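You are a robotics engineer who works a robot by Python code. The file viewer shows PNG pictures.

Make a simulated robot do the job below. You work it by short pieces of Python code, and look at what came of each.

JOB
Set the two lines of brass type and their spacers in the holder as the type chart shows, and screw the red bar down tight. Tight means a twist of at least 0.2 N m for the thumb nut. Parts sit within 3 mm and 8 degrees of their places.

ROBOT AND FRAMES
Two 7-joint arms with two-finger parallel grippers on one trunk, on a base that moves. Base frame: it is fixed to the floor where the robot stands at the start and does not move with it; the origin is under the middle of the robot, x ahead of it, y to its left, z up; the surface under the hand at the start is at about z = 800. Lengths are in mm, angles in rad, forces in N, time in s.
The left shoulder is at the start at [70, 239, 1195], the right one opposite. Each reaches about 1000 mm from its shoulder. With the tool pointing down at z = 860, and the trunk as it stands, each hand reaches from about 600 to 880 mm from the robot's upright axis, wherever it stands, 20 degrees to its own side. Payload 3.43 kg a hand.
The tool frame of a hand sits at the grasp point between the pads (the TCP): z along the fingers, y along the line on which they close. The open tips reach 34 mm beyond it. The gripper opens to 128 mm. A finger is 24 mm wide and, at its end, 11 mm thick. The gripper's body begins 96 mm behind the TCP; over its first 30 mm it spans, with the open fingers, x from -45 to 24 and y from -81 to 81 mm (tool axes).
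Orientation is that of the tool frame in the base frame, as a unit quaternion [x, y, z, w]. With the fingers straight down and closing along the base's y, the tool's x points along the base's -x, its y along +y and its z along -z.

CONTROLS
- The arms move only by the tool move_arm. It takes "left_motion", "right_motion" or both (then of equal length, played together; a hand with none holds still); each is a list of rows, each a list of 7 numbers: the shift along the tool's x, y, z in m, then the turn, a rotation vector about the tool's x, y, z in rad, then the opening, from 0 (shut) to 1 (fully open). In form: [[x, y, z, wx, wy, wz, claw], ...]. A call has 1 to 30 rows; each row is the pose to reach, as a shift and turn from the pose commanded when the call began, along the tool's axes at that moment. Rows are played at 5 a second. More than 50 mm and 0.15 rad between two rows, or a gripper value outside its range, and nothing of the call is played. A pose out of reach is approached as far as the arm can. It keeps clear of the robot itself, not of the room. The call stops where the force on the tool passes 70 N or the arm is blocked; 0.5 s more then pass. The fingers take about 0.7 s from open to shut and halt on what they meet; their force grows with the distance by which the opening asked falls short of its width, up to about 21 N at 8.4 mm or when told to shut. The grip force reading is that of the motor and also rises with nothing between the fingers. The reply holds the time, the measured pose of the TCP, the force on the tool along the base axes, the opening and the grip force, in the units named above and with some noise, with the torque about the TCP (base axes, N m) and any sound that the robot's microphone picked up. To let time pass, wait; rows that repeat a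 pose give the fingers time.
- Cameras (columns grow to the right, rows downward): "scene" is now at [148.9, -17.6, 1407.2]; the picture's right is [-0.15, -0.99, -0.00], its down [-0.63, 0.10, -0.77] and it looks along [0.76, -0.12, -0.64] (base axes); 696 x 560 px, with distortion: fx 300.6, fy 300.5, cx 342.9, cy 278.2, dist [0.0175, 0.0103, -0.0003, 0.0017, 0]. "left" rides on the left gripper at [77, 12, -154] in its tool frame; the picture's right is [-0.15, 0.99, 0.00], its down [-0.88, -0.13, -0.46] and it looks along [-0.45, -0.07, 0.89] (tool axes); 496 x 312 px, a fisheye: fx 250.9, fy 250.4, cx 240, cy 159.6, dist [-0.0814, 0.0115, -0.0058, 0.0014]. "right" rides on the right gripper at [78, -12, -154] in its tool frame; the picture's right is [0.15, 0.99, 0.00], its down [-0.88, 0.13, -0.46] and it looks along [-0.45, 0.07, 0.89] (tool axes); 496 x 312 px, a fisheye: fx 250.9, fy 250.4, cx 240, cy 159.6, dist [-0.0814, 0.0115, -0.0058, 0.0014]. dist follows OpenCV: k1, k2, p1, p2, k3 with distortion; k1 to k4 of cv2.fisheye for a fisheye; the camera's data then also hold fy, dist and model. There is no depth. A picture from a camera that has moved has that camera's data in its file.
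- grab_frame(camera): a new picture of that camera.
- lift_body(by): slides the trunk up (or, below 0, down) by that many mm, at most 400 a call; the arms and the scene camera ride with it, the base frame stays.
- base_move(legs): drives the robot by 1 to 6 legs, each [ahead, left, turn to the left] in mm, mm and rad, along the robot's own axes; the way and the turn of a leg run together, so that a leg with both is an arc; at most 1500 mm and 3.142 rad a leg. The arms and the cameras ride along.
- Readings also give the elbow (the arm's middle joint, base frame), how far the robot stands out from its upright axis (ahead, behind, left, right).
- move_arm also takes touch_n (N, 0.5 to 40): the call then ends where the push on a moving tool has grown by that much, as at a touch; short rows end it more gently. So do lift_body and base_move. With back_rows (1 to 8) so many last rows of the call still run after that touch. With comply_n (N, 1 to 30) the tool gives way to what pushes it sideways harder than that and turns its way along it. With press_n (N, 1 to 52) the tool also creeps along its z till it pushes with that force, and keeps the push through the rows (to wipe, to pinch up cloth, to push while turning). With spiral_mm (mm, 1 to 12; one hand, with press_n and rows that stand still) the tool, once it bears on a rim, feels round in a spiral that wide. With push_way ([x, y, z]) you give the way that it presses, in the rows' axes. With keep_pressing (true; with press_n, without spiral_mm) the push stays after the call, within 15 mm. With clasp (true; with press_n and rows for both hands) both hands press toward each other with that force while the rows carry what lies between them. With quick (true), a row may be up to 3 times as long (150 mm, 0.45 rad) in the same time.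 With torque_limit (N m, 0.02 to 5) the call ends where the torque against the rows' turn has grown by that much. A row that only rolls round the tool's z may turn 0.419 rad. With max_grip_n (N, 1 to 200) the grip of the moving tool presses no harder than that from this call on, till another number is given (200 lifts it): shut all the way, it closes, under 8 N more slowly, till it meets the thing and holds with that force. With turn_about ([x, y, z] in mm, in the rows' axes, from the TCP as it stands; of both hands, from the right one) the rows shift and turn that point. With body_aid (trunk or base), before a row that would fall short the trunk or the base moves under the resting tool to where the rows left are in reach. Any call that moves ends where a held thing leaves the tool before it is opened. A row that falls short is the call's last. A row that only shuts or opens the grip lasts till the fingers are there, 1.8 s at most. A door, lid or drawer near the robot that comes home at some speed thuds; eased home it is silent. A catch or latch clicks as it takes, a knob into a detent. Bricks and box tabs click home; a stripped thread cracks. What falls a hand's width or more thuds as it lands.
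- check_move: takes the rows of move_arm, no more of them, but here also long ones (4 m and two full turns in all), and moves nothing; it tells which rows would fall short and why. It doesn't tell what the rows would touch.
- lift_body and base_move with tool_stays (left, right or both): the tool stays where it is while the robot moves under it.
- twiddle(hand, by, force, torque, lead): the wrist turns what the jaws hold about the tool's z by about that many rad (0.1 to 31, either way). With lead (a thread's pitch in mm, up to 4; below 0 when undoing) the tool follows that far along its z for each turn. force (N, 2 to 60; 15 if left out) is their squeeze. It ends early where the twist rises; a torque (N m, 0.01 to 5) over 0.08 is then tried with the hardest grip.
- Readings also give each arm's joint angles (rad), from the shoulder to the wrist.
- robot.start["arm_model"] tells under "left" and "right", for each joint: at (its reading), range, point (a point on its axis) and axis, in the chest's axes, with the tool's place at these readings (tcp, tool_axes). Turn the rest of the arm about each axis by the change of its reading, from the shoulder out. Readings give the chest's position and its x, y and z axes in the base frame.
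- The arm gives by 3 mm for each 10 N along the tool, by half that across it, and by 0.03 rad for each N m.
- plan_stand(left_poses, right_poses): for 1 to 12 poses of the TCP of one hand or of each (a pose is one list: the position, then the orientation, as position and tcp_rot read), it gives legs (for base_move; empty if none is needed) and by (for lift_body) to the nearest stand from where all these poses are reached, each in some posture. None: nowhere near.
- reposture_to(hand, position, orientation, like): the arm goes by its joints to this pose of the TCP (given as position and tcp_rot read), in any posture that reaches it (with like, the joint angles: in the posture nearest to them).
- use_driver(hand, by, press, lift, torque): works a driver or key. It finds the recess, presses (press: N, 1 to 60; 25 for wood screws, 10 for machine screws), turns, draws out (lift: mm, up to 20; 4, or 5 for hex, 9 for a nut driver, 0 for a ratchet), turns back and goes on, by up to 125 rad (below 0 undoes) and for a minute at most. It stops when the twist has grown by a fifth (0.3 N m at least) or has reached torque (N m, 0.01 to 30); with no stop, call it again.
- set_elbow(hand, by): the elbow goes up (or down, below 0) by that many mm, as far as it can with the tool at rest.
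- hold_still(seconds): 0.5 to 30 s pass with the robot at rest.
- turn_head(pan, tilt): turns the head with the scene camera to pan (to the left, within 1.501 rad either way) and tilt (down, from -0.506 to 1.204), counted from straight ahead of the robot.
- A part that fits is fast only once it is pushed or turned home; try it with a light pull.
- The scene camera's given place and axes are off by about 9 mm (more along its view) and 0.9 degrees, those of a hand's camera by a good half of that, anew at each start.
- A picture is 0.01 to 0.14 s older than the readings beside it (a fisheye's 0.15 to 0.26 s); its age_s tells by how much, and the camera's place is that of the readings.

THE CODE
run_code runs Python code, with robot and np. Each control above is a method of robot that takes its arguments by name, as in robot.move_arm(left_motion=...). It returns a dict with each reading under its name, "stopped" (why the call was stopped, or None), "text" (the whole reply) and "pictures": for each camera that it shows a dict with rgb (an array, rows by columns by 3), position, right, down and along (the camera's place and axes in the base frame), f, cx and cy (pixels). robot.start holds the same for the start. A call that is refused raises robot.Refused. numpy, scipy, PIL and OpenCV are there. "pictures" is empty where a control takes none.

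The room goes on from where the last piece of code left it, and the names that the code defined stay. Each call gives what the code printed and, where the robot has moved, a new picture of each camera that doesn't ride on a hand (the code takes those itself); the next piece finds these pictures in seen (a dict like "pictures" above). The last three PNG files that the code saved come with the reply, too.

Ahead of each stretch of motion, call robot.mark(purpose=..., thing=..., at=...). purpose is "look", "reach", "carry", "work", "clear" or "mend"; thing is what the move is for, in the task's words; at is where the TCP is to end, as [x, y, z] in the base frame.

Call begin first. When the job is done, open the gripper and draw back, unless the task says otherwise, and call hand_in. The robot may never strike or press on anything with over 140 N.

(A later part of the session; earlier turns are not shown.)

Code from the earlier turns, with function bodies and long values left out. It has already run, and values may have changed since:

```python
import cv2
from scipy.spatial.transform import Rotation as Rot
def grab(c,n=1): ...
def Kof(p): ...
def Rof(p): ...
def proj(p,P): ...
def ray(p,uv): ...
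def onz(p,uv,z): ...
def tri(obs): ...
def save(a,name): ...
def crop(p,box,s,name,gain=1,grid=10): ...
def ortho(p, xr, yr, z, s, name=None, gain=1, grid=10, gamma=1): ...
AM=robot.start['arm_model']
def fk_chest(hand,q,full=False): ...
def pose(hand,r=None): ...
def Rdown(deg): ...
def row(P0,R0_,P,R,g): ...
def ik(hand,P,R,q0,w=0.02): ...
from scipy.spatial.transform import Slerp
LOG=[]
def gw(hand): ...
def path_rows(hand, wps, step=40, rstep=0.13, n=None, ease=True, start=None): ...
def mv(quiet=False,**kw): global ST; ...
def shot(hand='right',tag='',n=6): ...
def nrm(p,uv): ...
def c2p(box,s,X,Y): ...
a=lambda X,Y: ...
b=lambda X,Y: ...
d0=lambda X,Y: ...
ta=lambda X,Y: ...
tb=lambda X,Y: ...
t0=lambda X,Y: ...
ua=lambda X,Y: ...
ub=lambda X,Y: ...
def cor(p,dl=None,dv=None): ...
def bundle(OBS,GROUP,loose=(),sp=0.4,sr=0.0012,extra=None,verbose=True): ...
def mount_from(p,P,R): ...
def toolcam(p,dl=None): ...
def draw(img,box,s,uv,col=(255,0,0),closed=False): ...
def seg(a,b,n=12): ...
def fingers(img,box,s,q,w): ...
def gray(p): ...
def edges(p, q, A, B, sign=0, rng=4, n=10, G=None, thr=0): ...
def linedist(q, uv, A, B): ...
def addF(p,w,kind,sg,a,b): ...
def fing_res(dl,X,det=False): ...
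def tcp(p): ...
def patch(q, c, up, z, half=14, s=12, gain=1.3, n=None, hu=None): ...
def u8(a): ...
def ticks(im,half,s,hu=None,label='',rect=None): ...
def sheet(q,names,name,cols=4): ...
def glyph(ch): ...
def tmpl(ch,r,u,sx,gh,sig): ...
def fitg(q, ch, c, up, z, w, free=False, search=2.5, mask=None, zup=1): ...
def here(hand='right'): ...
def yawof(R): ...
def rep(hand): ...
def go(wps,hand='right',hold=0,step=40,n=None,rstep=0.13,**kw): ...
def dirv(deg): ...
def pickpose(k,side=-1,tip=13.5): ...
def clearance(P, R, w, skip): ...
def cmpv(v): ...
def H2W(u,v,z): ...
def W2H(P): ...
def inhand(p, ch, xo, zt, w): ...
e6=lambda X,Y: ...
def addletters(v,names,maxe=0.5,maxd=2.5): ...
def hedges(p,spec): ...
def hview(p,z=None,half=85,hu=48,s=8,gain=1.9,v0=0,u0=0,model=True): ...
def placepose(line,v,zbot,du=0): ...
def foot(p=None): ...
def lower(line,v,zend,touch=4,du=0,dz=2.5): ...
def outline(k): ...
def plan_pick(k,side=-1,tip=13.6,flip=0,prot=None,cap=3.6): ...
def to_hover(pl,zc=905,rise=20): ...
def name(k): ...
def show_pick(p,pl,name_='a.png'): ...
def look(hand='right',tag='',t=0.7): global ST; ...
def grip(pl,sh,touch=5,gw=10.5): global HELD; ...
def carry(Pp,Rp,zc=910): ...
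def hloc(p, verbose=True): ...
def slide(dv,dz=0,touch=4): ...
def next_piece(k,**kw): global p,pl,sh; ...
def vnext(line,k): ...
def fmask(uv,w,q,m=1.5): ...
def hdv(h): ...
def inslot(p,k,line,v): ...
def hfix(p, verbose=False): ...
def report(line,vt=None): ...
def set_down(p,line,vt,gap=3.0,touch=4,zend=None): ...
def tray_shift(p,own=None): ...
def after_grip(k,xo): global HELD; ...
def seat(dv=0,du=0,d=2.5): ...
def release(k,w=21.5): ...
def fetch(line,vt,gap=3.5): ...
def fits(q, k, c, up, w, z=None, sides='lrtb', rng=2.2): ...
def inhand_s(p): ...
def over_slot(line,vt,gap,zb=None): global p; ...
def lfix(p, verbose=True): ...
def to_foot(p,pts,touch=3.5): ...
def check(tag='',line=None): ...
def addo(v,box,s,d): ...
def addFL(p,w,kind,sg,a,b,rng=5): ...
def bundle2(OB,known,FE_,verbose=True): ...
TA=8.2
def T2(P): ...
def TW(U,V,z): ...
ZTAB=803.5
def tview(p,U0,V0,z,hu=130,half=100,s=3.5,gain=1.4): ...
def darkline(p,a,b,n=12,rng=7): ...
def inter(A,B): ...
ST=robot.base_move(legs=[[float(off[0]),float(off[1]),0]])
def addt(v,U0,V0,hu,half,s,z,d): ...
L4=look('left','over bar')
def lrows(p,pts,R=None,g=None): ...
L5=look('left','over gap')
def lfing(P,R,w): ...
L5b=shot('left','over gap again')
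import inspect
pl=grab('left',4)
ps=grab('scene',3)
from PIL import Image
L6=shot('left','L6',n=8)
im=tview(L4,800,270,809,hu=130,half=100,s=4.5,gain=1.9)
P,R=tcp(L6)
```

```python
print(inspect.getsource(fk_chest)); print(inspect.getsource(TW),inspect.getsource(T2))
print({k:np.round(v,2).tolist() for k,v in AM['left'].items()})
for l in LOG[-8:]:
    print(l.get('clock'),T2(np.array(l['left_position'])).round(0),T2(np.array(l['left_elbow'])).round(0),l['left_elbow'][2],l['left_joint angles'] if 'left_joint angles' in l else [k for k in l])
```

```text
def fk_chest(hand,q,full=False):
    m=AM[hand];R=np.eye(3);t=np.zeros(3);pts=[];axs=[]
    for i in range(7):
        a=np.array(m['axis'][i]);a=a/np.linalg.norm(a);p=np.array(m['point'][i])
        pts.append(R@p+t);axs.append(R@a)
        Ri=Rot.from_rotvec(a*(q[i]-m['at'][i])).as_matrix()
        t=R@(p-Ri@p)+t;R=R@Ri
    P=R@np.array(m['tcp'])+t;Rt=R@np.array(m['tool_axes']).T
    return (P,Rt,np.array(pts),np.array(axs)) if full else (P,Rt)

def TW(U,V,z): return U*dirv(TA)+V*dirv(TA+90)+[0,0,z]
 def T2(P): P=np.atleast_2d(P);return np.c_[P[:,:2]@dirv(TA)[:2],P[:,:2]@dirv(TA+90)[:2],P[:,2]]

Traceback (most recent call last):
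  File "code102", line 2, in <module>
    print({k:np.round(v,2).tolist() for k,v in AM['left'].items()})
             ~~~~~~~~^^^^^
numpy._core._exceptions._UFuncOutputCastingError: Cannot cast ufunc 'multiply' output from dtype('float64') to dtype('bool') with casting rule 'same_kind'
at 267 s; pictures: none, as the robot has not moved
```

```python
print(AM['left'])
for l in LOG[-8:]:
    print(l.get('clock'),T2(np.array(l['left_position'])).round(0),T2(np.array(l['left_elbow'])).round(0),l.get('left_joint angles'))
print([k for k in ST])
```

```text
{'at': [1.73468, 0.06248, -1.33588, 1.63991, -1.38858, 1.79961, -1.52402], 'range': [[-1.15192, 2.96706], [-0.40143, 2.56563], [-2.56563, 2.56563], [0.03491, 2.51327], [-2.86234, 2.86234], [-2.00713, 2.00713], [-3.00197, 3.00197]], 'point': [[65.9, 165.9, 0.2], [65.9, 242.0, 0.1], [192.4, 250.1, 21.4], [488.2, 237.2, 79.1], [515.2, 132.4, 109.8], [504.5, -90.1, 162.4], [504.8, -90.3, 107.4]], 'axis': [[0.0, -1.0, 0.0022], [-0.1666, 0.0021, 0.986], [-0.9841, -0.0627, -0.1662], [0.1764, -0.2344, -0.956], [0.0469, 0.9721, -0.2297], [0.9989, -0.0467, 0.0062], [-0.0061, 0.0032, 1.0]], 'slides': [False, False, False, False, False, False, False], 'tcp': [505.9, -90.9, -73.6], 'tool_axes': [[-1.0, 0.0, -0.0061], [0.0, 1.0, -0.0032], [0.0061, -0.0032, -1.0]]}
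244.6 [[ 525.  -64. 1130.]] [[ 513.  266. 1293.]] [1.826, 0.637, -1.377, 2.087, -1.22, 1.759, -1.637]
247.4 [[ 525.  -64. 1130.]] [[ 513.  266. 1293.]] [1.826, 0.637, -1.377, 2.087, -1.22, 1.759, -1.637]
249.9 [[ 525.  -64. 1130.]] [[ 513.  266. 1293.]] [1.826, 0.637, -1.377, 2.087, -1.22, 1.759, -1.637]
251.4 [[ 525.  -64. 1130.]] [[ 513.  266. 1293.]] [1.826, 0.637, -1.377, 2.087, -1.22, 1.759, -1.637]
252.7 [[ 525.  -64. 1130.]] [[ 513.  266. 1293.]] [1.824, 0.637, -1.377, 2.086, -1.222, 1.759, -1.639]
261.2 [[724. 152. 989.]] [[ 400.  257. 1210.]] [1.66, 1.122, -1.611, 1.389, -1.538, 1.614, 0.012]
263.8 [[734. 253. 885.]] [[ 393.  259. 1176.]] [1.461, 1.127, -1.627, 1.103, -1.548, 1.405, -0.019]
266.5 [[732. 261. 847.]] [[ 399.  254. 1162.]] [1.393, 1.112, -1.625, 1.047, -1.531, 1.342, -0.08]
['stopped', 'text', 'clock', 'left_position', 'left_tcp_rot', 'left_wrist_force', 'left_mean force', 'left_torque', 'left_grip_width', 'left_finger_force', 'left_joint angles', 'left_elbow', 'right_position', 'right_tcp_rot', 'right_wrist_force', 'right_mean force', 'right_torque', 'right_grip_width', 'right_finger_force', 'right_joint angles', 'right_elbow', 'trunk travel left (down, up)', 'robot x, y, heading', 'stands out', 'chest position', 'chest axes', 'head pan, tilt', 'pictures']
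at 267 s; pictures: none, as the robot has not moved
```

```python
def Rtab(psi,th=0,rho=0):
    # psi: yaw from table U axis; th: top leans toward robot; rho: top leans away from wall
    R=Rdown(TA+psi)
    x,y=R[:,0],R[:,1]
    Rp=Rot.from_rotvec(y*np.radians(th)).as_matrix()@R
    if (-Rp[:,2])@x>1e-9: Rp=Rot.from_rotvec(-y*np.radians(th)).as_matrix()@R if th>0 else Rp
    Rr=Rot.from_rotvec(x*np.radians(rho)).as_matrix()@Rp
    return Rr
def boxpts(x0,x1,y0,y1,z0,z1,d=3):
    g=[np.linspace(a,b,max(2,int(abs(b-a)/d)+1)) for a,b in ((x0,x1),(y0,y1),(z0,z1))]
    X=np.array(np.meshgrid(*g)).reshape(3,-1).T
    m=(X[:,0]==x0)|(X[:,0]==x1)|(X[:,1]==y0)|(X[:,1]==y1)|(X[:,2]==z0)|(X[:,2]==z1)
    return X[m]
def parts(w):
    h=w/2+.47
    return dict(fw=np.vstack([boxpts(-12,12,-h-10,-h,-11,34),boxpts(-12,12,-h-18,-h,-98,-11)]),
                fc=np.vstack([boxpts(-12,12,h,h+10,-11,34),boxpts(-12,12,h,h+18,-98,-11)]),
                body=boxpts(-24,24,-62.5,62.5,-160,-98),cam=boxpts(24,105,-12,37,-175,-146))
def clear(P,R,w):
    o={}
    for k,X in parts(w).items():
        T=T2(P+X@R.T)
        wall=348-T[:,1].max()
        d=(741+0.6*(T[:,2]-804)-T[:,0])*0.857; dv=T[:,1]-246
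        ch=np.where((d>0)&(dv>0),np.hypot(d,dv),np.maximum(d,dv)).min()
        o[k]=(round(wall,1),round(ch,1),round(T[:,2].min()-ZTAB,1))
    return o
def tipP(U,V,R,w,gap=0.5):
    # TCP such that the tips' centre is at U,V and lowest corner is gap above table
    h=w/2+.47+10
    low=min((R@[x,y,0])[2] for x in(-12,12) for y in(-h,h))
    return TW(U,V,ZTAB+gap-low)-R@[0,0,34]
ch=np.array(ST['chest position']);q0=np.array(ST['left_joint angles'])
def elb(P,R):
    q,e,m=ik('left',P-ch,R,q0)
    _,_,pts,_=fk_chest('left',q,True)
    return q.round(2),round(e,3),T2(pts[3]+ch).round(0),T2(pts[5]+ch).round(0)
print(elb(*here('left')))
for (U,V,psi,th,rho,w) in [(786,292.5,10,11,4,37),(786,292.5,8,8,4.5,36),(786,293,7,8,5,35),(786,293,5,10,5,34),(786,280,11,0,1.5,17.6),(786,280,11,3,1.5,17.6),(786,279,11.5,2,1,17.6)]:
    R=Rtab(psi,th,rho);P=tipP(U,V,R,w)
    print((U,V,psi,th,rho,w),T2(-R[:,2]*100).round(1),clear(P,R,w),elb(P,R))
    print('   ',robot.check_move(left_motion=lrows(None,[P],R,w/128))['text'][:150])
```

```text
(array([ 1.37,  1.1 , -1.59,  1.04, -1.55,  1.36, -0.08]), np.float64(0.0), array([[ 402.,  255., 1156.]]), array([[ 732.,  263., 1084.]]))
(786, 292.5, 10, 11, 4, 37) [[-17.6 -10.1  97.9]] {'fw': (np.float64(21.8), np.float64(58.9), np.float64(3.8)), 'fc': (np.float64(72.2), np.float64(3.0), np.float64(0.5)), 'body': (np.float64(3.6), np.float64(20.9), np.float64(125.1)), 'cam': (np.float64(45.3), np.float64(7.9), np.float64(183.1))} (array([ 1.3 ,  1.08, -1.5 ,  0.98, -1.7 ,  1.19,  0.25]), np.float64(0.0), array([[ 408.,  248., 1142.]]), array([[ 738.,  265., 1073.]]))
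    every row is in reach
(786, 292.5, 8, 8, 4.5, 36) [[-12.7  -9.6  98.7]] {'fw': (np.float64(22.3), np.float64(58.7), np.float64(4.2)), 'fc': (np.float64(72.2), np.float64(3.8), np.float64(0.5)), 'body': (np.float64(3.5), np.float64(16.4), np.float64(126.5)), 'cam': (np.float64(47.7), np.float64(3.9), np.float64(182.5))} (array([ 1.32,  1.04, -1.52,  0.9 , -1.67,  1.24,  0.17]), np.float64(0.0), array([[ 422.,  236., 1143.]]), array([[ 752.,  267., 1074.]]))
    every row is in reach
(786, 293, 7, 8, 5, 35) [[-12.8 -10.3  98.6]] {'fw': (np.float64(22.7), np.float64(58.1), np.float64(4.5)), 'fc': (np.float64(71.5), np.float64(4.2), np.float64(0.5)), 'body': (np.float64(4.1), np.float64(17.1), np.float64(126.0)), 'cam': (np.float64(50.2), np.float64(1.4), np.float64(182.3))} (array([ 1.32,  1.04, -1.52,  0.91, -1.68,  1.24,  0.16]), np.float64(0.0), array([[ 422.,  236., 1143.]]), array([[ 752.,  265., 1074.]]))
    every row is in reach
(786, 293, 5, 10, 5, 34) [[-16.6 -10.1  98.1]] {'fw': (np.float64(23.5), np.float64(57.8), np.float64(4.4)), 'fc': (np.float64(71.5), np.float64(4.9), np.float64(0.5)), 'body': (np.float64(4.6), np.float64(23.5), np.float64(124.9)), 'cam': (np.float64(53.8), np.float64(-0.7), np.float64(182.5))} (array([ 1.31,  1.07, -1.5 ,  0.97, -1.7 ,  1.2 ,  0.15]), np.float64(0.0), array([[ 411.,  246., 1142.]]), array([[ 741.,  266., 1073.]]))
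    every row is in reach
(786, 280, 11, 0, 1.5, 17.6) [[  0.5  -2.6 100. ]] {'fw': (np.float64(40.1), np.float64(39.4), np.float64(1.2)), 'fc': (np.float64(74.8), np.float64(3.3), np.float64(0.5)), 'body': (np.float64(5.5), np.float64(-2.3), np.float64(131.3)), 'cam': (np.float64(40.8), np.float64(3.7), np.float64(180.0))} (array([ 1.36,  0.88, -1.58,  0.58, -1.53,  1.37,  0.03]), np.float64(0.0), array([[ 467.,  188., 1140.]]), array([[ 787.,  273., 1074.]]))
    every row is in reach
(786, 280, 11, 3, 1.5, 17.6) [[-4.6 -3.6 99.8]] {'fw': (np.float64(40.6), np.float64(39.0), np.float64(1.2)), 'fc': (np.float64(74.8), np.float64(2.8), np.float64(0.5)), 'body': (np.float64(6.8), np.float64(4.4), np.float64(130.5)), 'cam': (np.float64(42.8), np.float64(4.0), np.float64(181.6))} (array([ 1.35,  0.95, -1.55,  0.73, -1.57,  1.32,  0.12]), np.float64(0.0), array([[ 447.,  210., 1142.]]), array([[ 773.,  270., 1075.]]))
    every row is in reach
(786, 279, 11.5, 2, 1, 17.6) [[-3.1 -2.4 99.9]] {'fw': (np.float64(41.0), np.float64(38.5), np.float64(1.0)), 'fc': (np.float64(75.7), np.float64(2.5), np.float64(0.5)), 'body': (np.float64(6.2), np.float64(2.2), np.float64(131.2)), 'cam': (np.float64(40.7), np.float64(5.0), np.float64(181.3))} (array([ 1.35,  0.93, -1.56,  0.68, -1.55,  1.33,  0.09]), np.float64(0.0), array([[ 453.,  204., 1141.]]), array([[ 778.,  273., 1075.]]))
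    every row is in reach
at 267 s; pictures: scene
```

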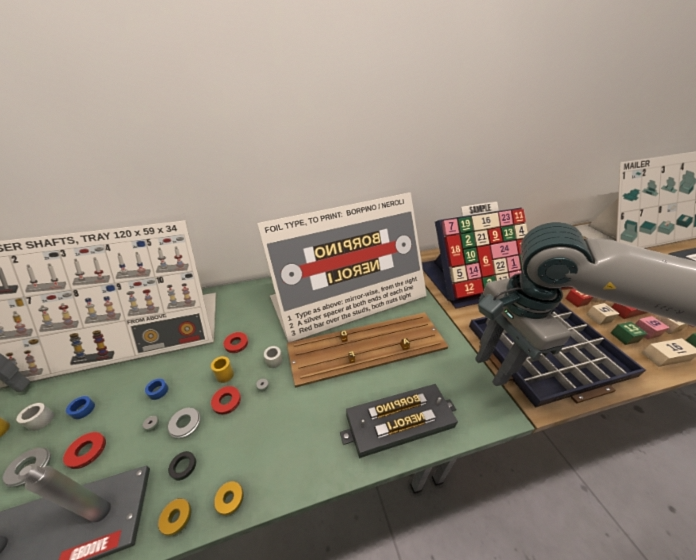

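```python
def cl(P,R,w):
    o=clear(P,R,w);return ' '.join(f"{k}:w{v[0]:.1f}/c{v[1]:.1f}/z{v[2]:.1f}" for k,v in o.items())
for (U,V,psi,th,rho,w) in [(789,291.5,5,11,3.6,37),(789,291.5,5,12.5,3.6,37),(789,291,6,13,3.3,37),(789,291,7,13,3.3,38),(786,283,10,3.5,2,17.6),(786,283,10,4,1.5,17.6),(786,284,10,4,2,22),(786,283,10.5,4,1.5,22)]:
    R=Rtab(psi,th,rho);P=tipP(U,V,R,w,0)
    c=T2(np.array([P+R@[x,-w/2-.47,34] for x in(12,-12)])).round(1).tolist()
    print((U,V,psi,th,rho,w),cl(P,R,w),c,elb(P,R)[2])
# bar measurement
q=cor(L6);G=L6['rgb'][...,0]-L6['rgb'][...,1]
for z in (808.5,809,809.5):
    for nm,(A,B) in dict(wall=((775,306.5),(865,310)),chart=((775,289),(860,292.5)),end=((771.3,291),(771,304))).items():
        e=edges(L6,q,TW(*A,z),TW(*B,z),rng=2.5,n=14,G=G)
        T=T2(onz(q,e,z))
        if nm!='end':
            k=np.polyfit(T[:,0]-783,T[:,1],1);print(z,nm,round(k[1],2),round(np.degrees(k[0]),2),end=' | ')
        else: print(nm,T[:,0].mean().round(2))
crop(L6,(150,55,215,125),12,'a.png',gain=2.2,grid=10);
```

```text
(789, 291.5, 5, 11, 3.6, 37) fw:w22.4/c59.4/z3.0 fc:w74.5/c3.5/z0.0 body:w2.9/c23.6/z124.9 cam:w50.9/c2.2/z182.7 [[799.1, 311.2, 811.1], [775.6, 309.5, 806.5]] [[ 409.  247. 1140.]]
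(789, 291.5, 5, 12.5, 3.6, 37) fw:w22.5/c59.4/z3.0 fc:w74.5/c3.6/z-0.0 body:w3.2/c26.8/z123.9 cam:w51.4/c4.0/z182.7 [[799.0, 311.2, 811.7], [775.7, 309.5, 806.5]] [[ 402.  253. 1140.]]
(789, 291, 6, 13, 3.3, 37) fw:w22.8/c59.1/z2.8 fc:w74.8/c3.2/z0.0 body:w3.3/c26.9/z123.8 cam:w50.0/c5.9/z182.7 [[798.7, 310.9, 811.6], [775.4, 308.8, 806.3]] [[ 400.  255. 1140.]]
(789, 291, 7, 13, 3.3, 38) fw:w22.3/c59.2/z2.8 fc:w75.0/c2.4/z0.0 body:w3.5/c25.9/z123.8 cam:w48.9/c6.2/z182.7 [[798.3, 311.6, 811.7], [775.0, 309.0, 806.3]] [[ 400.  254. 1140.]]
(786, 283, 10, 3.5, 2, 17.6) fw:w38.1/c41.8/z1.0 fc:w72.1/c5.5/z0.0 body:w5.3/c5.8/z129.4 cam:w43.3/c4.3/z181.1 [[796.2, 294.2, 806.0], [772.6, 290.1, 804.5]] [[ 445.  213. 1141.]]
(786, 283, 10, 4, 1.5, 17.6) fw:w37.8/c42.2/z0.7 fc:w72.1/c5.9/z0.0 body:w4.3/c7.3/z129.7 cam:w42.0/c6.1/z181.5 [[796.2, 294.2, 805.9], [772.6, 290.1, 804.2]] [[ 442.  216. 1141.]]
(786, 284, 10, 4, 2, 22) fw:w35.0/c44.9/z1.1 fc:w73.2/c4.2/z0.0 body:w4.5/c7.0/z129.3 cam:w42.6/c5.4/z181.4 [[795.8, 297.3, 806.3], [772.2, 293.2, 804.6]] [[ 442.  216. 1141.]]
(786, 283, 10.5, 4, 1.5, 22) fw:w35.6/c44.2/z0.9 fc:w74.1/c3.6/z0.0 body:w4.3/c6.9/z129.7 cam:w41.2/c6.5/z181.6 [[795.7, 296.4, 806.0], [772.1, 292.1, 804.4]] [[ 442.  216. 1141.]]
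808.5 wall 306.41 2.58 | 808.5 chart 288.67 2.94 | end 771.07
809 wall 306.24 2.58 | 809 chart 288.55 2.93 | end 771.16
809.5 wall 306.07 2.58 | 809.5 chart 288.42 2.94 | end 771.26
at 267 s; pictures: a.png
```

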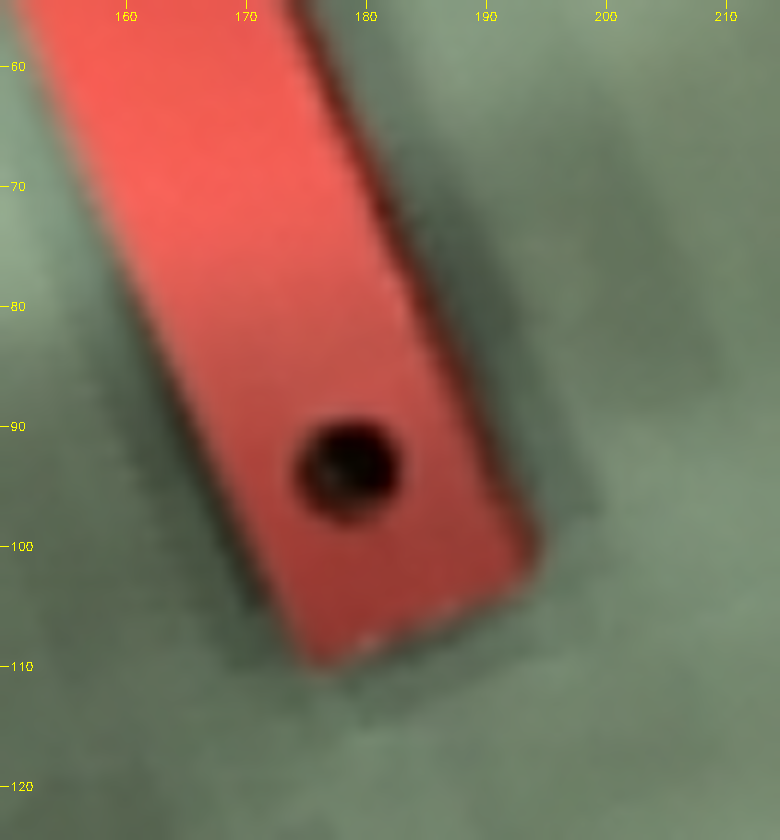

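```python
RA=Rtab(6,12.5,3.3);PA=tipP(789,290.7,RA,37,0)
P0,R0_=tcp(L6)
sl=Slerp([0,1],Rot.from_matrix(np.array([R0_,RA])))
PH=PA+[0,0,8.5]
tip0=T2(P0+R0_@[0,0,34])[0];tipH=T2(PH+RA@[0,0,34])[0];print(tip0,tipH)
# (U,V,z of tips' centre, rotation fraction, opening)
way=[(732.5,263.3,815.5,.08,105),(734,265,816,.22,75),(737,269,816.2,.4,48),(741,276,816.3,.58,37),(747,283.5,816.3,.75,37),(756,288.5,816.3,.9,37),(768,290.3,tipH[2],1,37),(780,290.7,tipH[2],1,37),(tipH[0],tipH[1],tipH[2],1,37)]
rows=[]
for U,V,z,f,w in way:
    R=sl(f).as_matrix();P=TW(U,V,z)-R@[0,0,34]
    print((U,V,z),cl(P,R,w),elb(P,R)[2][0,1])
    rows.append(row(P0,R0_,P,R,w/128))
print(robot.check_move(left_motion=rows)['text'][:200])
```

```text
[732.06 262.86 814.47] [789.   290.7  816.26]
(732.5, 263.3, 815.5) fw:w12.9/c68.1/z12.1 fc:w135.5/c9.1/z11.5 body:w20.0/c63.9/z143.2 cam:w76.7/c20.1/z192.1 259.0
(734, 265, 816) fw:w26.6/c55.5/z12.6 fc:w119.6/c5.2/z11.2 body:w20.0/c66.4/z142.2 cam:w75.6/c25.4/z192.8 264.0
(737, 269, 816.2) fw:w37.0/c46.7/z12.4 fc:w102.7/c0.8/z10.7 body:w18.5/c68.2/z140.3 cam:w72.8/c30.6/z192.9 270.0
(741, 276, 816.3) fw:w36.7/c48.5/z12.1 fc:w90.8/c0.7/z10.2 body:w14.4/c67.9/z138.2 cam:w67.3/c34.1/z192.8 274.0
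(747, 283.5, 816.3) fw:w29.7/c56.0/z11.8 fc:w83.1/c8.1/z9.5 body:w8.5/c64.2/z136.0 cam:w59.1/c34.8/z192.3 276.0
(756, 288.5, 816.3) fw:w25.0/c60.5/z11.5 fc:w77.6/c11.6/z8.9 body:w4.7/c57.8/z134.0 cam:w52.9/c32.3/z191.8 275.0
(768, 290.3, np.float64(816.2605984694131)) fw:w23.5/c61.0/z11.3 fc:w75.5/c5.2/z8.5 body:w3.9/c48.2/z132.6 cam:w50.5/c25.6/z191.3 271.0
(780, 290.7, np.float64(816.2605984694131)) fw:w23.1/c60.2/z11.3 fc:w75.1/c4.4/z8.5 body:w3.5/c38.0/z132.6 cam:w50.1/c15.5/z191.3 262.0
(np.float64(789.0), np.float64(290.7000000000001), np.float64(816.2605984694131)) fw:w23.1/c59.3/z11.3 fc:w75.1/c3.4/z8.5 body:w3.5/c30.2/z132.6 cam:w50.1/c8.1/z191.3 254.0
every row is in reach
at 267 s; pictures: scene
```

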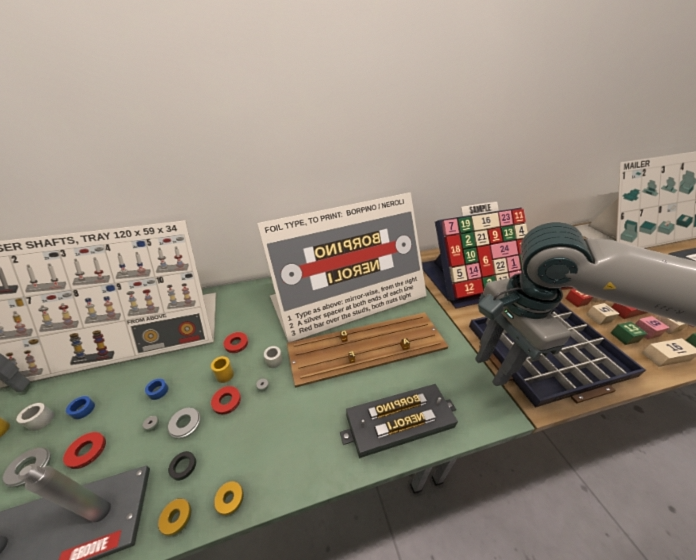

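```python
way=[(731.5,263.3,815.5,-8.5,0,.5,105),(731,265,816,-7.5,0,1.3,75),(731,269,816.2,-6,0,2.3,48),(733,276,816.3,-4,0.3,3.2,37),(739,284,816.3,-1.5,1,3.8,37),(752,289,816.3,1.5,4,3.9,37),(766,290.3,tipH[2],4,7.5,3.7,37),(779,290.7,tipH[2],5.5,10.5,3.4,37),(789,290.7,tipH[2],6,12.5,3.3,37)]
rows=[];ok=True
for U,V,z,a,b,c,w in way:
    R=Rtab(a,b,c);P=TW(U,V,z)-R@[0,0,34]
    print((U,V),cl(P,R,w),elb(P,R)[2][0,1])
    rows.append(row(P0,R0_,P,R,w/128))
```

```text
(731.5, 263.3) fw:w13.1/c67.9/z12.5 fc:w135.3/c10.4/z11.5 body:w20.5/c62.8/z143.4 cam:w77.9/c17.7/z191.7 257.0
(731, 265) fw:w27.0/c55.0/z13.4 fc:w119.1/c8.3/z11.4 body:w20.9/c63.5/z143.0 cam:w78.3/c18.6/z191.6 257.0
(731, 269) fw:w37.3/c46.2/z13.7 fc:w102.1/c6.3/z11.3 body:w19.7/c63.6/z142.1 cam:w76.8/c18.8/z191.1 258.0
(733, 276) fw:w36.8/c48.0/z13.8 fc:w90.1/c3.9/z11.1 body:w15.4/c62.2/z141.0 cam:w71.7/c17.9/z190.6 257.0
(739, 284) fw:w29.8/c55.9/z13.8 fc:w82.6/c8.4/z10.7 body:w9.7/c56.9/z139.9 cam:w64.5/c13.9/z190.3 254.0
(752, 289) fw:w25.0/c60.3/z13.3 fc:w77.7/c11.1/z10.0 body:w5.3/c48.9/z138.3 cam:w57.3/c11.4/z191.1 254.0
(766, 290.3) fw:w23.4/c60.8/z12.4 fc:w75.9/c4.9/z9.3 body:w3.7/c41.7/z136.2 cam:w52.5/c10.4/z191.6 255.0
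(779, 290.7) fw:w23.0/c60.3/z11.7 fc:w75.1/c4.4/z8.9 body:w3.2/c35.3/z134.2 cam:w50.2/c9.7/z191.6 256.0
(789, 290.7) fw:w23.1/c59.3/z11.3 fc:w75.1/c3.4/z8.5 body:w3.5/c30.2/z132.6 cam:w50.1/c8.1/z191.3 254.0
at 267 s; pictures: none, as the robot has not moved
```

```python
robot.mark(purpose='reach',thing='red bar',at=[float(x) for x in PA])
r=mv(left_motion=rows,touch_n=4)
print(r['stopped'],T2(np.array(r['left_elbow'])).round(0))
L7=look('left','L7')
P,R=tcp(L7);print('tips',T2(P+R@[0,0,34]).round(1),Rot.from_matrix(RA.T@R).as_rotvec().round(4));print(cl(P,R,37))
print(ST['left_mean force'],ST['left_grip_width'])
Image.fromarray(u8(L7['rgb']*1.5)).resize((992,624),Image.LANCZOS).save('l.png')
save(tview(L7,800,290,809,hu=60,half=65,s=7,gain=2.2),'a.png')
```

```text
left t 270.8 P [734.41 395.11 849.25] yaw 13.41 z [0.1976, 0.1062] F [-0.3, -0.5, 0.7] T [-0.01, 0.0, 0.02] w 36.9 gf 0.0 stopped: None
None [[ 396.  256. 1160.]]
tips [[789.1 289.3 816.9]] [-0.  0. -0.]
fw:w24.4/c58.0/z11.9 fc:w76.5/c2.1/z9.2 body:w4.7/c30.7/z133.3 cam:w51.3/c8.3/z191.9
[0.03, 0.05, 0.39] 36.9
at 272 s; pictures: scene, l.png, a.png
```

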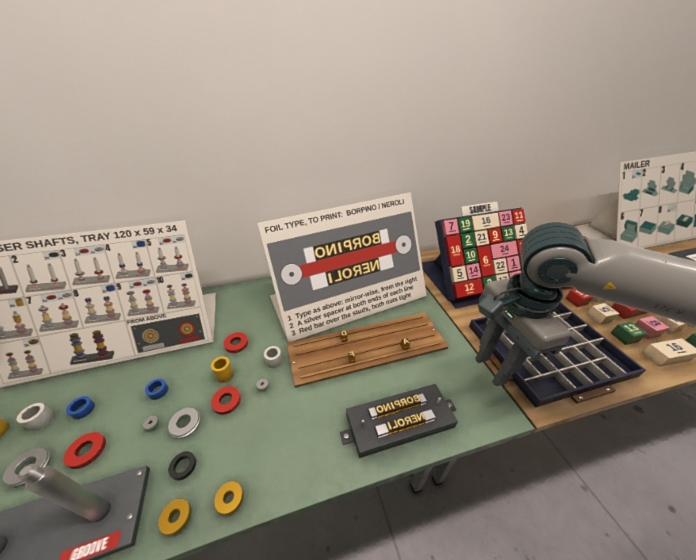

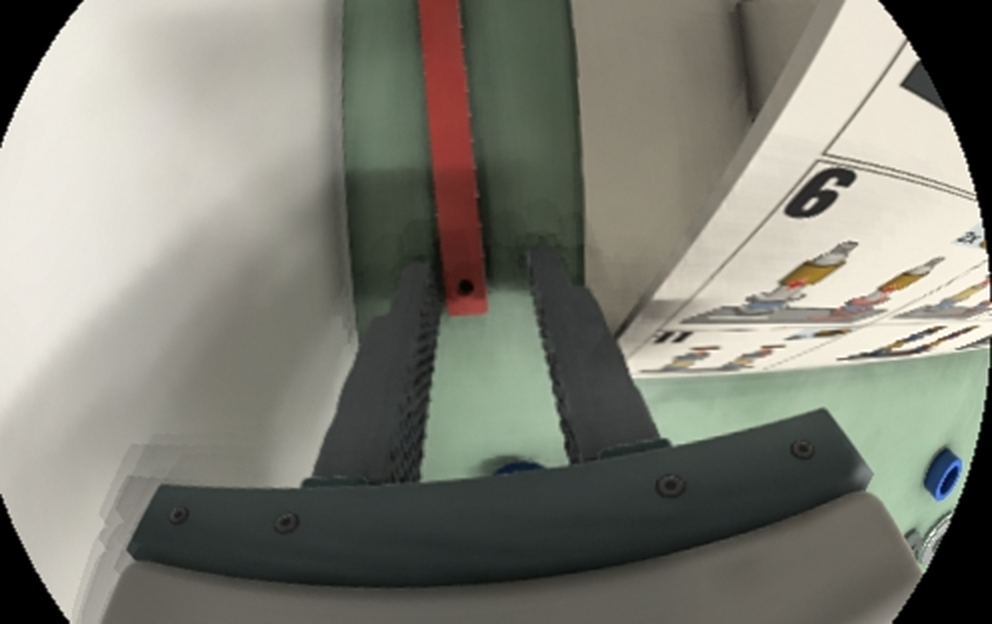

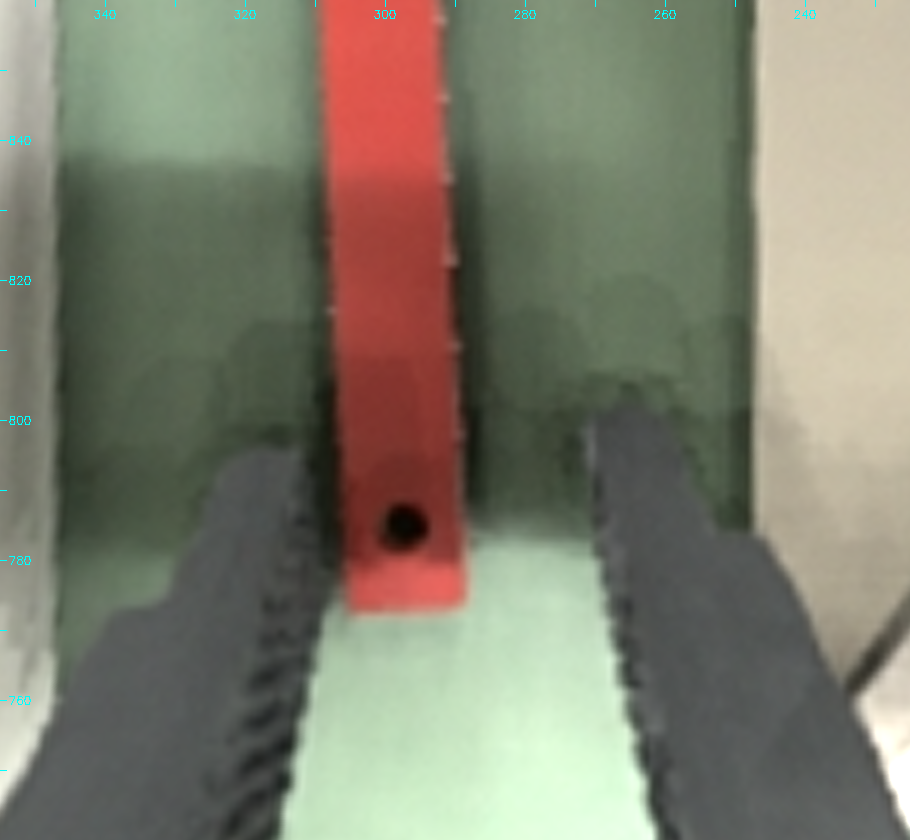

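```python
def fingov(p,w,box,s,name,gain=2.4,extra=None):
    P,R=tcp(p);q=cor(p);a=crop(p,box,s,None,gain=gain)
    def D(X,c):
        uv=(proj(q,X)-box[:2]+.5)*s
        cv2.polylines(a,[uv.round().astype(np.int32)],False,c,1)
    for sg in(-1,1):
        h=sg*(w/2+.47)
        D(np.array([P+R@v for v in([12,h,0],[12,h,34],[-12,h,34],[-12,h,0])]),(0,255,255))
        D(np.array([P+R@v for v in([12,h,34],[12,h+sg*10,34],[12,h+sg*10,0])]),(0,255,0))
    if extra is not None:
        for X in extra: D(X,(255,255,0))
    save(a,name)
fingov(L7,36.9,np.array([185,105,295,185]),9,'a.png')
def holec(p,uv0,r=7):
    G=p['rgb'][...,0];x,y=map(int,np.round(uv0));g=G[y-r:y+r+1,x-r:x+r+1]
    Y,X=np.mgrid[y-r:y+r+1,x-r:x+r+1];m=np.hypot(X-uv0[0],Y-uv0[1])<r
    bg=np.median(g[m&(np.hypot(X-uv0[0],Y-uv0[1])>r-1.5)]);w=np.clip((bg*.8-g)/(bg*.4),0,1)*m
    return np.array([(w*X).sum(),(w*Y).sum()])/w.sum(),w.sum()
h6,a6=holec(L6,(178.5,93.6));h7,a7=holec(L7,(232.5,143.3),6);print(h6,a6,h7,a7)
for z in(807,808,809,810,811): print(z,T2(onz(cor(L6),[h6],z)).round(2),T2(onz(cor(L7),[h7],z)).round(2))
q=cor(L7);G=L7['rgb'][...,0]-L7['rgb'][...,1]
for nm,(A,B) in dict(wall=((800,306.5),(900,311.5)),chart=((800,289.5),(900,294.5))).items():
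    e=edges(L7,q,TW(*A,809),TW(*B,809),rng=2.5,n=20,G=G);T=T2(onz(q,e,809));k=np.polyfit(T[:,0]-783,T[:,1],1);print(nm,round(k[1],2),round(np.degrees(k[0]),2))
```

```text
[178.61  93.77] 54.57119 [232.23 143.01] 43.001957
807 [[782.69 298.53 807.  ]] [[784.43 297.52 807.  ]]
808 [[782.81 298.23 808.  ]] [[784.63 297.4  808.  ]]
809 [[782.94 297.93 809.  ]] [[784.83 297.27 809.  ]]
810 [[783.06 297.63 810.  ]] [[785.03 297.15 810.  ]]
811 [[783.19 297.33 811.  ]] [[785.24 297.02 811.  ]]
wall 305.93 2.53
chart 288.82 2.64
at 272 s; pictures: a.png
```

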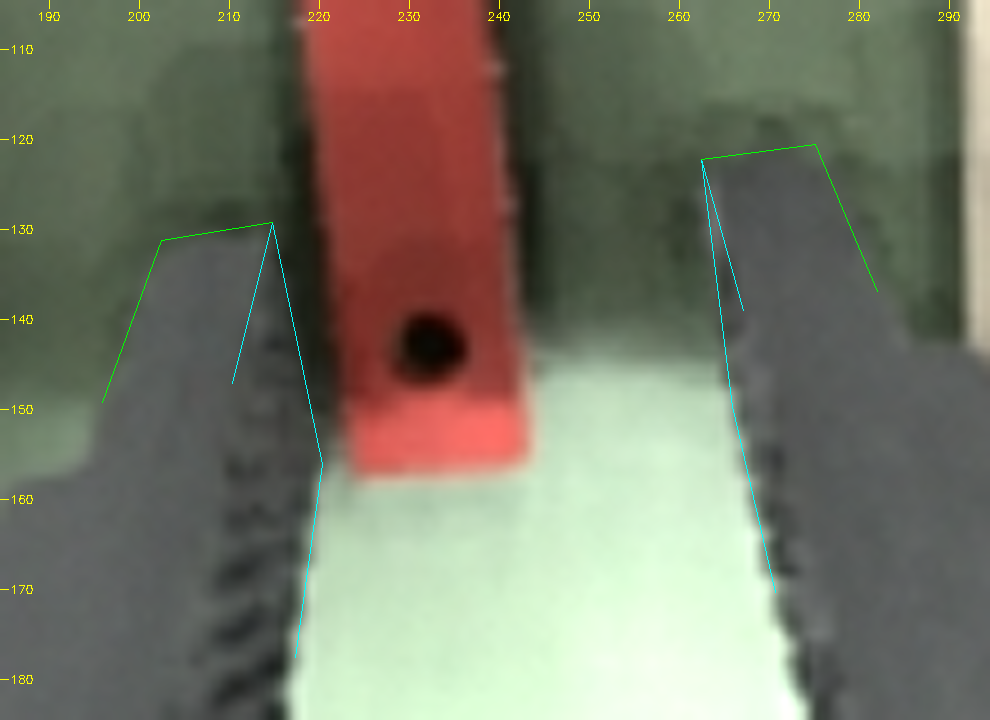

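```python
P,R=tcp(L7)
dV=TW(0,1,0)
pts=[P+dV*.8+[0,0,-dz] for dz in (2,4.5,6.5,8,9,10,11,12)]
r=mv(left_motion=lrows(L7,pts),touch_n=2.5)
L8=look('left','L8')
P,R=tcp(L8);print('tips',T2(P+R@[0,0,34]).round(1),Rot.from_matrix(RA.T@R).as_rotvec().round(4));print(cl(P,R,37))
print(ST['left_mean force'],ST['left_torque'],ST['left_grip_width'])
fingov(L8,36.9,np.array([185,105,295,185]),9,'a.png')
h8,a8=holec(L8,proj(cor(L8),TW(784.8,297.3,809))[0],6);print(T2(onz(cor(L8),[h8],809)))
```

```text
left t 273.8 P [736.04 395.38 837.76] yaw 13.44 z [0.1972, 0.1063] F [0.3, 0.8, 1.6] T [-0.03, -0.02, 0.03] w 36.9 gf 0.2 stopped: stopped in row 8 (left hand): the force on the tool changed by as much as was asked; the commanded pose now lies on the row's line, as far along as the tool got
   ["stopped in row 8 (left hand): the force on the tool changed by as much as was asked; the commanded pose now lies on the row's line, as far along as the tool got"]
tips [[792.1 289.  804.6]] [-0.  0.  0.]
fw:w24.6/c56.8/z-0.4 fc:w76.7/c0.9/z-3.1 body:w4.9/c21.8/z121.1 cam:w51.5/c1.8/z179.7
[0.48, 0.35, 0.36] [-0.01, 0.02, -0.01] 36.9
[[786.53 297.01 809.  ]]
at 275 s; pictures: scene, a.png
```

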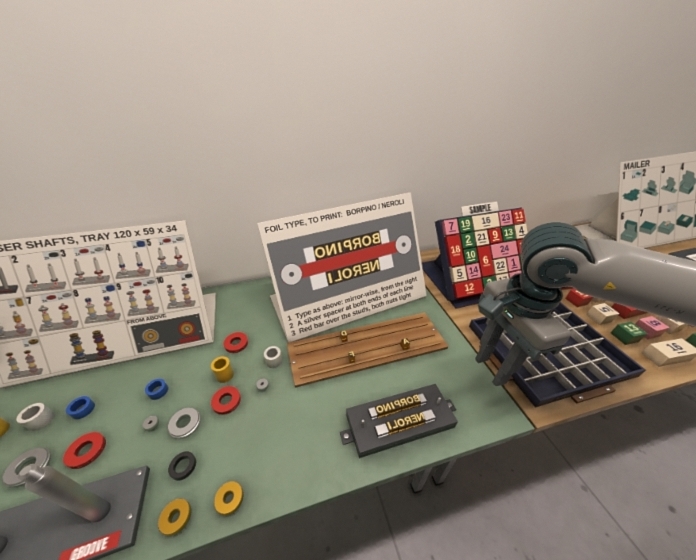

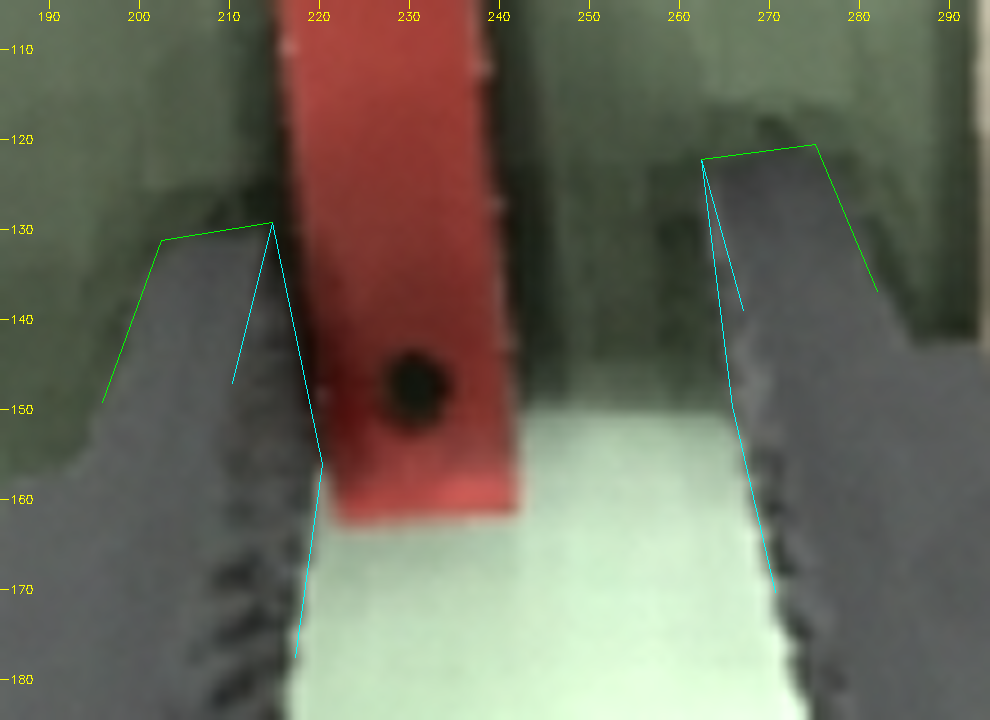

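```python
OFF=TW(3.0,-0.6,-2.5)
P8,R8=tcp(L8)
way=[(792,288.8,6,12.3,3.2,31,0.3),(791.5,287.6,6.6,11.3,2.9,26,0.5),(790.8,286,7.6,9.3,2.5,21.5,0.8),(790,284.3,8.8,6.6,2.0,21.5,1.1),(789.2,283,9.7,4.6,1.6,21.5,1.3),(789,282.6,10,4,1.5,21.5,1.4)]
rows=[]
for U,V,a,b,c,w,gap in way:
    R=Rtab(a,b,c);P=tipP(U,V,R,w,gap-3.1)
    print((U,V),cl(P-OFF,R,w))
    rows.append(row(P8,R8,P,R,w/128))
RB,PB=R,P
r=mv(left_motion=rows,touch_n=3.5)
L9=look('left','L9')
P,R=tcp(L9);print('tips',T2(P+R@[0,0,34]).round(1),Rot.from_matrix(RB.T@R).as_rotvec().round(4),T2(P-PB).round(1));print(cl(P-OFF,R,21.5))
print(ST['left_mean force'],ST['left_torque'],ST['left_grip_width'],T2(np.array(ST['left_elbow'])).round(0))
fingov(L9,ST['left_grip_width'],np.array([185,95,295,175]),9,'a.png')
Image.fromarray(u8(L9['rgb']*1.5)).resize((992,624),Image.LANCZOS).save('l.png')
```

```text
(792, 288.8) fw:w27.2/c54.6/z2.0 fc:w73.4/c4.7/z-0.3 body:w4.5/c25.3/z123.9 cam:w51.0/c3.2/z182.3
(791.5, 287.6) fw:w30.6/c50.9/z1.8 fc:w71.9/c6.1/z-0.1 body:w4.8/c23.2/z124.9 cam:w50.0/c3.2/z182.5
(790.8, 286) fw:w33.9/c47.2/z1.6 fc:w71.0/c6.8/z0.2 body:w5.0/c19.0/z126.6 cam:w48.1/c4.0/z182.8
(790, 284.3) fw:w34.8/c45.7/z1.6 fc:w72.4/c5.4/z0.5 body:w4.7/c13.2/z128.7 cam:w45.0/c5.2/z182.8
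(789.2, 283) fw:w35.5/c44.7/z1.6 fc:w73.5/c4.5/z0.7 body:w4.2/c9.1/z130.1 cam:w42.5/c6.2/z182.5
(789, 282.6) fw:w35.7/c44.3/z1.6 fc:w73.8/c4.2/z0.8 body:w4.1/c7.8/z130.5 cam:w41.8/c6.3/z182.4
left t 276.1 P [738.5  390.29 837.38] yaw 18.06 z [0.0603, 0.0465] F [-0.3, -0.3, -0.5] T [0.03, -0.03, 0.02] w 21.4 gf 0.1 stopped: None
tips [[788.9 281.9 803.3]] [-0.  0.  0.] [[-0.1 -0.7  0.1]]
fw:w36.4/c43.7/z1.7 fc:w74.5/c3.5/z0.9 body:w4.9/c8.3/z130.5 cam:w42.7/c5.6/z182.5
[-0.03, -0.06, -0.03] [-0.01, -0.02, -0.01] 21.4 [[ 439.  216. 1142.]]
at 277 s; pictures: scene, a.png, l.png
```

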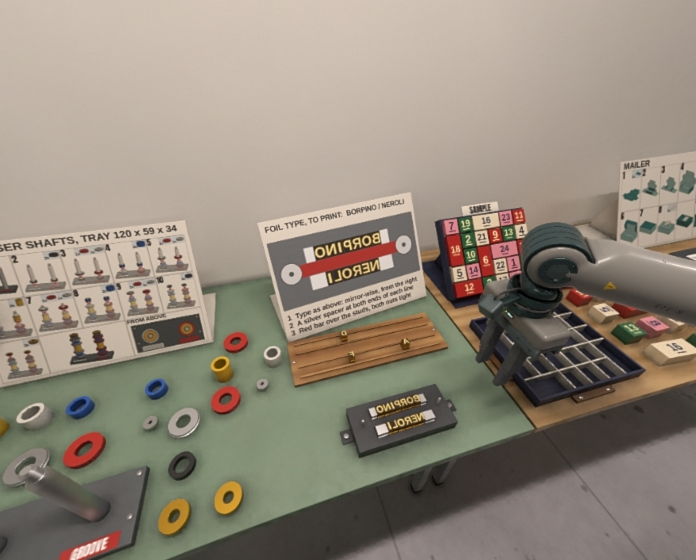

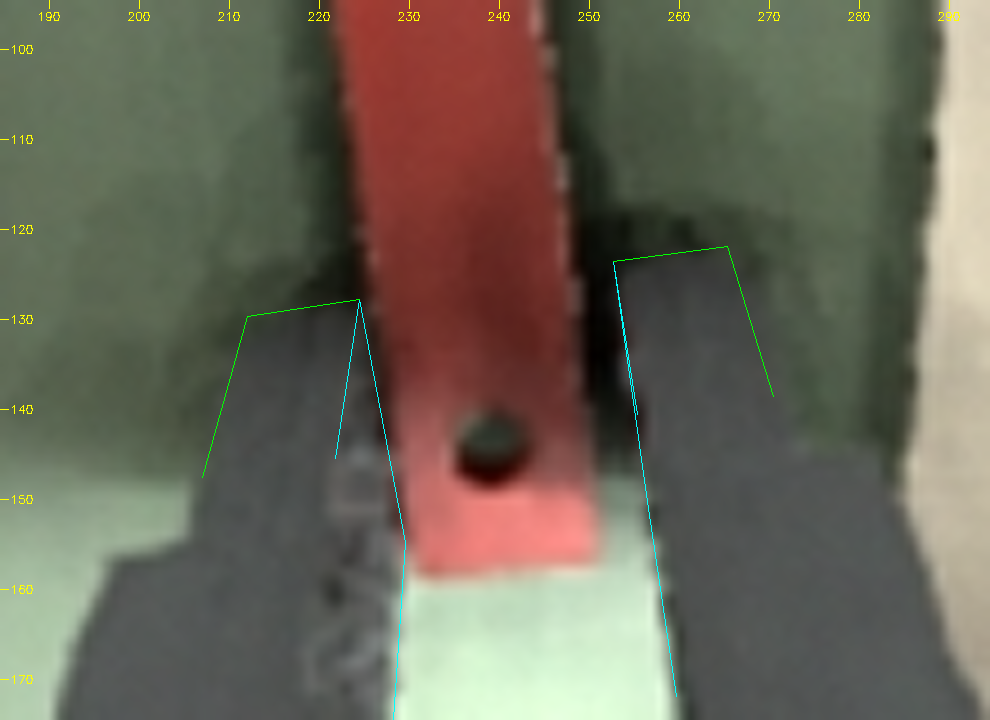

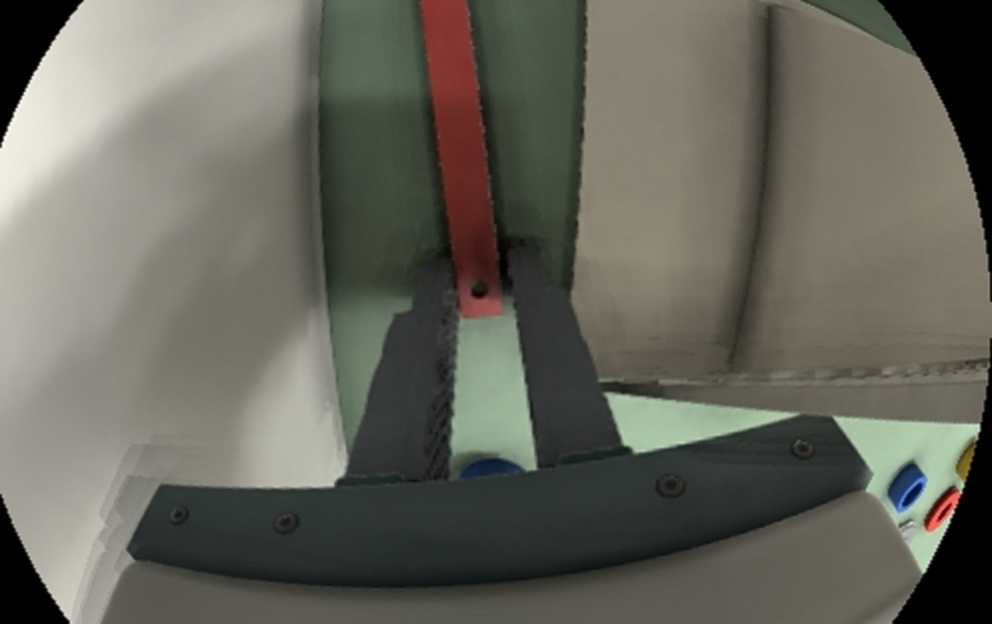

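```python
P,R=tcp(L9)
pts=[P+[0,0,-dz] for dz in (0.8,1.4,2.0,2.6)]
r=mv(left_motion=lrows(L9,pts),touch_n=2.0)
print(T2(here('left')[0]-P).round(2))
r=mv(left_motion=[[0,0,0,0,0,0,0]],max_grip_n=200)
L10=look('left','L10')
P,R=tcp(L10);print('tips',T2(P+R@[0,0,34]).round(1),Rot.from_matrix(RB.T@R).as_rotvec().round(4),T2(P-PB).round(1));print(cl(P-OFF,R,17))
print(ST['left_mean force'],ST['left_torque'],ST['left_grip_width'],ST['left_finger_force'])
fingov(L10,ST['left_grip_width'],np.array([185,95,295,175]),9,'a.png')
```

```text
left t 277.7 P [737.34 390.17 836.54] yaw 17.98 z [0.0594, 0.0476] F [-0.7, -0.3, 1.9] T [-0.1, 0.0, -0.02] w 21.5 gf 0.0 stopped: None
[[-1.22  0.41 -0.64]]
left t 278.3 P [737.55 390.09 836.4 ] yaw 17.93 z [0.0602, 0.0454] F [-1.1, -0.9, 3.1] T [-0.04, -0.02, -0.07] w 16.4 gf 21.3 stopped: None
tips [[787.9 283.4 802. ]] [-0.  0.  0.] [[-1.2  0.8 -1.2]]
fw:w37.1/c43.0/z0.4 fc:w70.8/c7.2/z-0.3 body:w3.4/c8.6/z129.3 cam:w41.3/c7.0/z181.3
[-0.37, -1.21, 2.92] [-0.06, -0.06, -0.04] 16.4 20.8
at 279 s; pictures: scene, a.png
```

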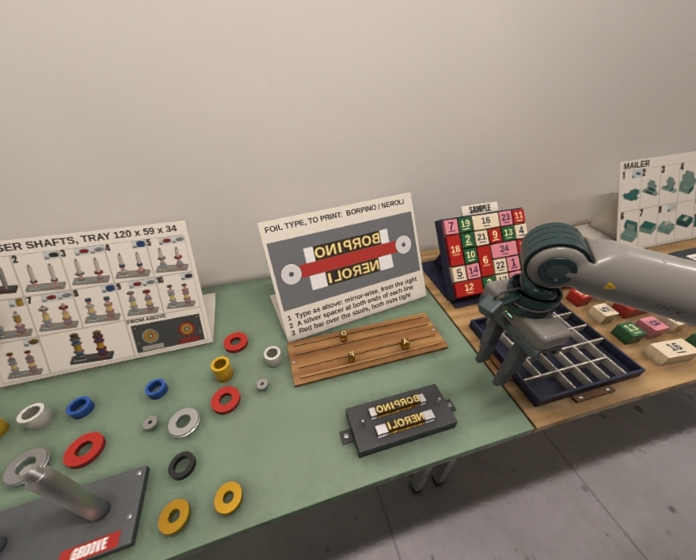

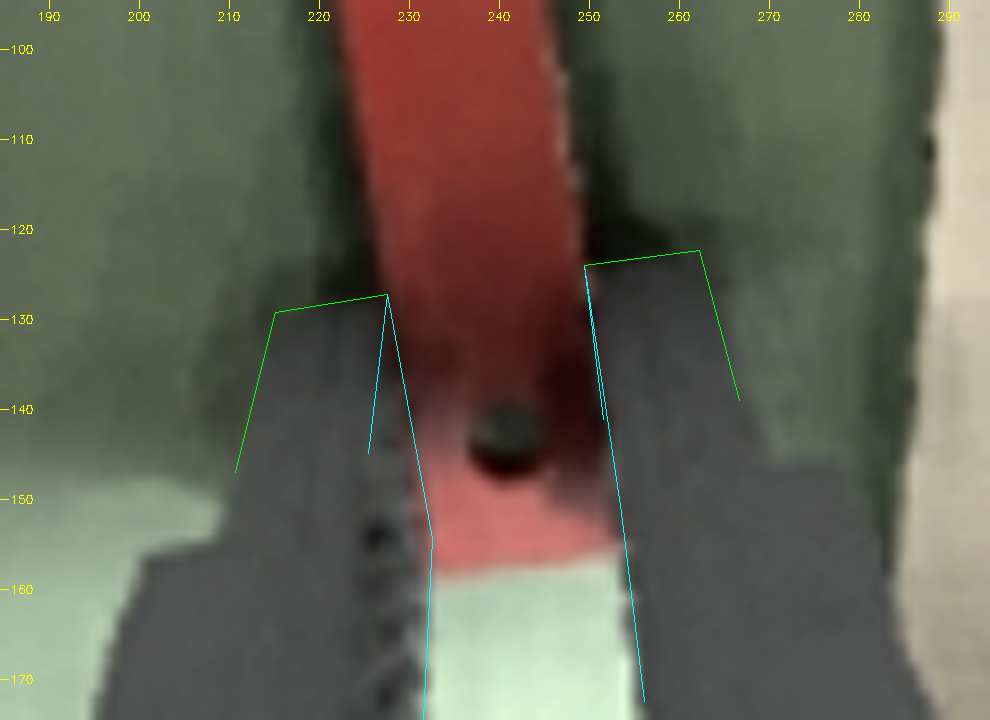

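```python
P10,R10=tcp(L10)
robot.mark(purpose='carry',thing='red bar',at=[492.4,-394.4,860.])
pts=[P10+TW(*d) for d in ((-0.5,-.3,4),(-6,-1.5,14),(-16,-3,28),(-26,-4.5,42))]
for p in pts: print(cl(p-OFF,R10,17),elb(p,R10)[2][0,1])
r=mv(left_motion=lrows(L10,pts))
L11=look('left','L11')
print(ST['left_mean force'],ST['left_torque'],ST['left_grip_width'],ST['left_finger_force'],T2(np.array(ST['left_elbow'])).round(0))
a=np.hstack([crop(p,(190,0,290,175),5,None,gain=2.2) for p in (L10,L11)]);save(a,'a.png')
Image.fromarray(u8(L11['rgb']*1.5)).resize((992,624),Image.LANCZOS).save('l.png')
ps=grab('scene',3);ps['hand']='scene';q=cor(ps)
d=ray(q,np.array([[186,220.3]]))[0];o=T2(q['position'])[0];dd=T2(d)[0]
t=(741+0.6*(o[2]-804)-o[0])/(dd[0]-0.6*dd[2]);print('chart top right',o+t*dd)
```

```text
fw:w37.4/c42.8/z4.4 fc:w71.1/c7.2/z3.7 body:w3.7/c11.1/z133.3 cam:w41.6/c7.2/z185.3 216.0
fw:w38.6/c42.3/z14.4 fc:w72.3/c7.3/z13.7 body:w4.9/c21.0/z143.3 cam:w42.8/c8.1/z195.3 225.0
fw:w40.1/c41.8/z28.4 fc:w73.8/c9.1/z27.7 body:w6.4/c36.7/z157.3 cam:w44.3/c9.9/z209.3 238.0
fw:w41.6/c43.1/z42.4 fc:w75.3/c15.2/z41.7 body:w7.9/c52.5/z171.3 cam:w45.8/c20.4/z223.3 250.0
left t 280.3 P [712.27 382.65 877.57] yaw 17.97 z [0.059, 0.0481] F [-0.1, -0.8, -0.9] T [0.02, 0.04, 0.05] w 16.4 gf 21.4 stopped: None
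[0.03, 0.08, -0.65] [-0.05, 0.04, -0.02] 16.4 21.2 [[ 408.  248. 1166.]]
chart top right [ 895.17 -177.92 1060.96]
at 281 s; pictures: scene, a.png, l.png
```

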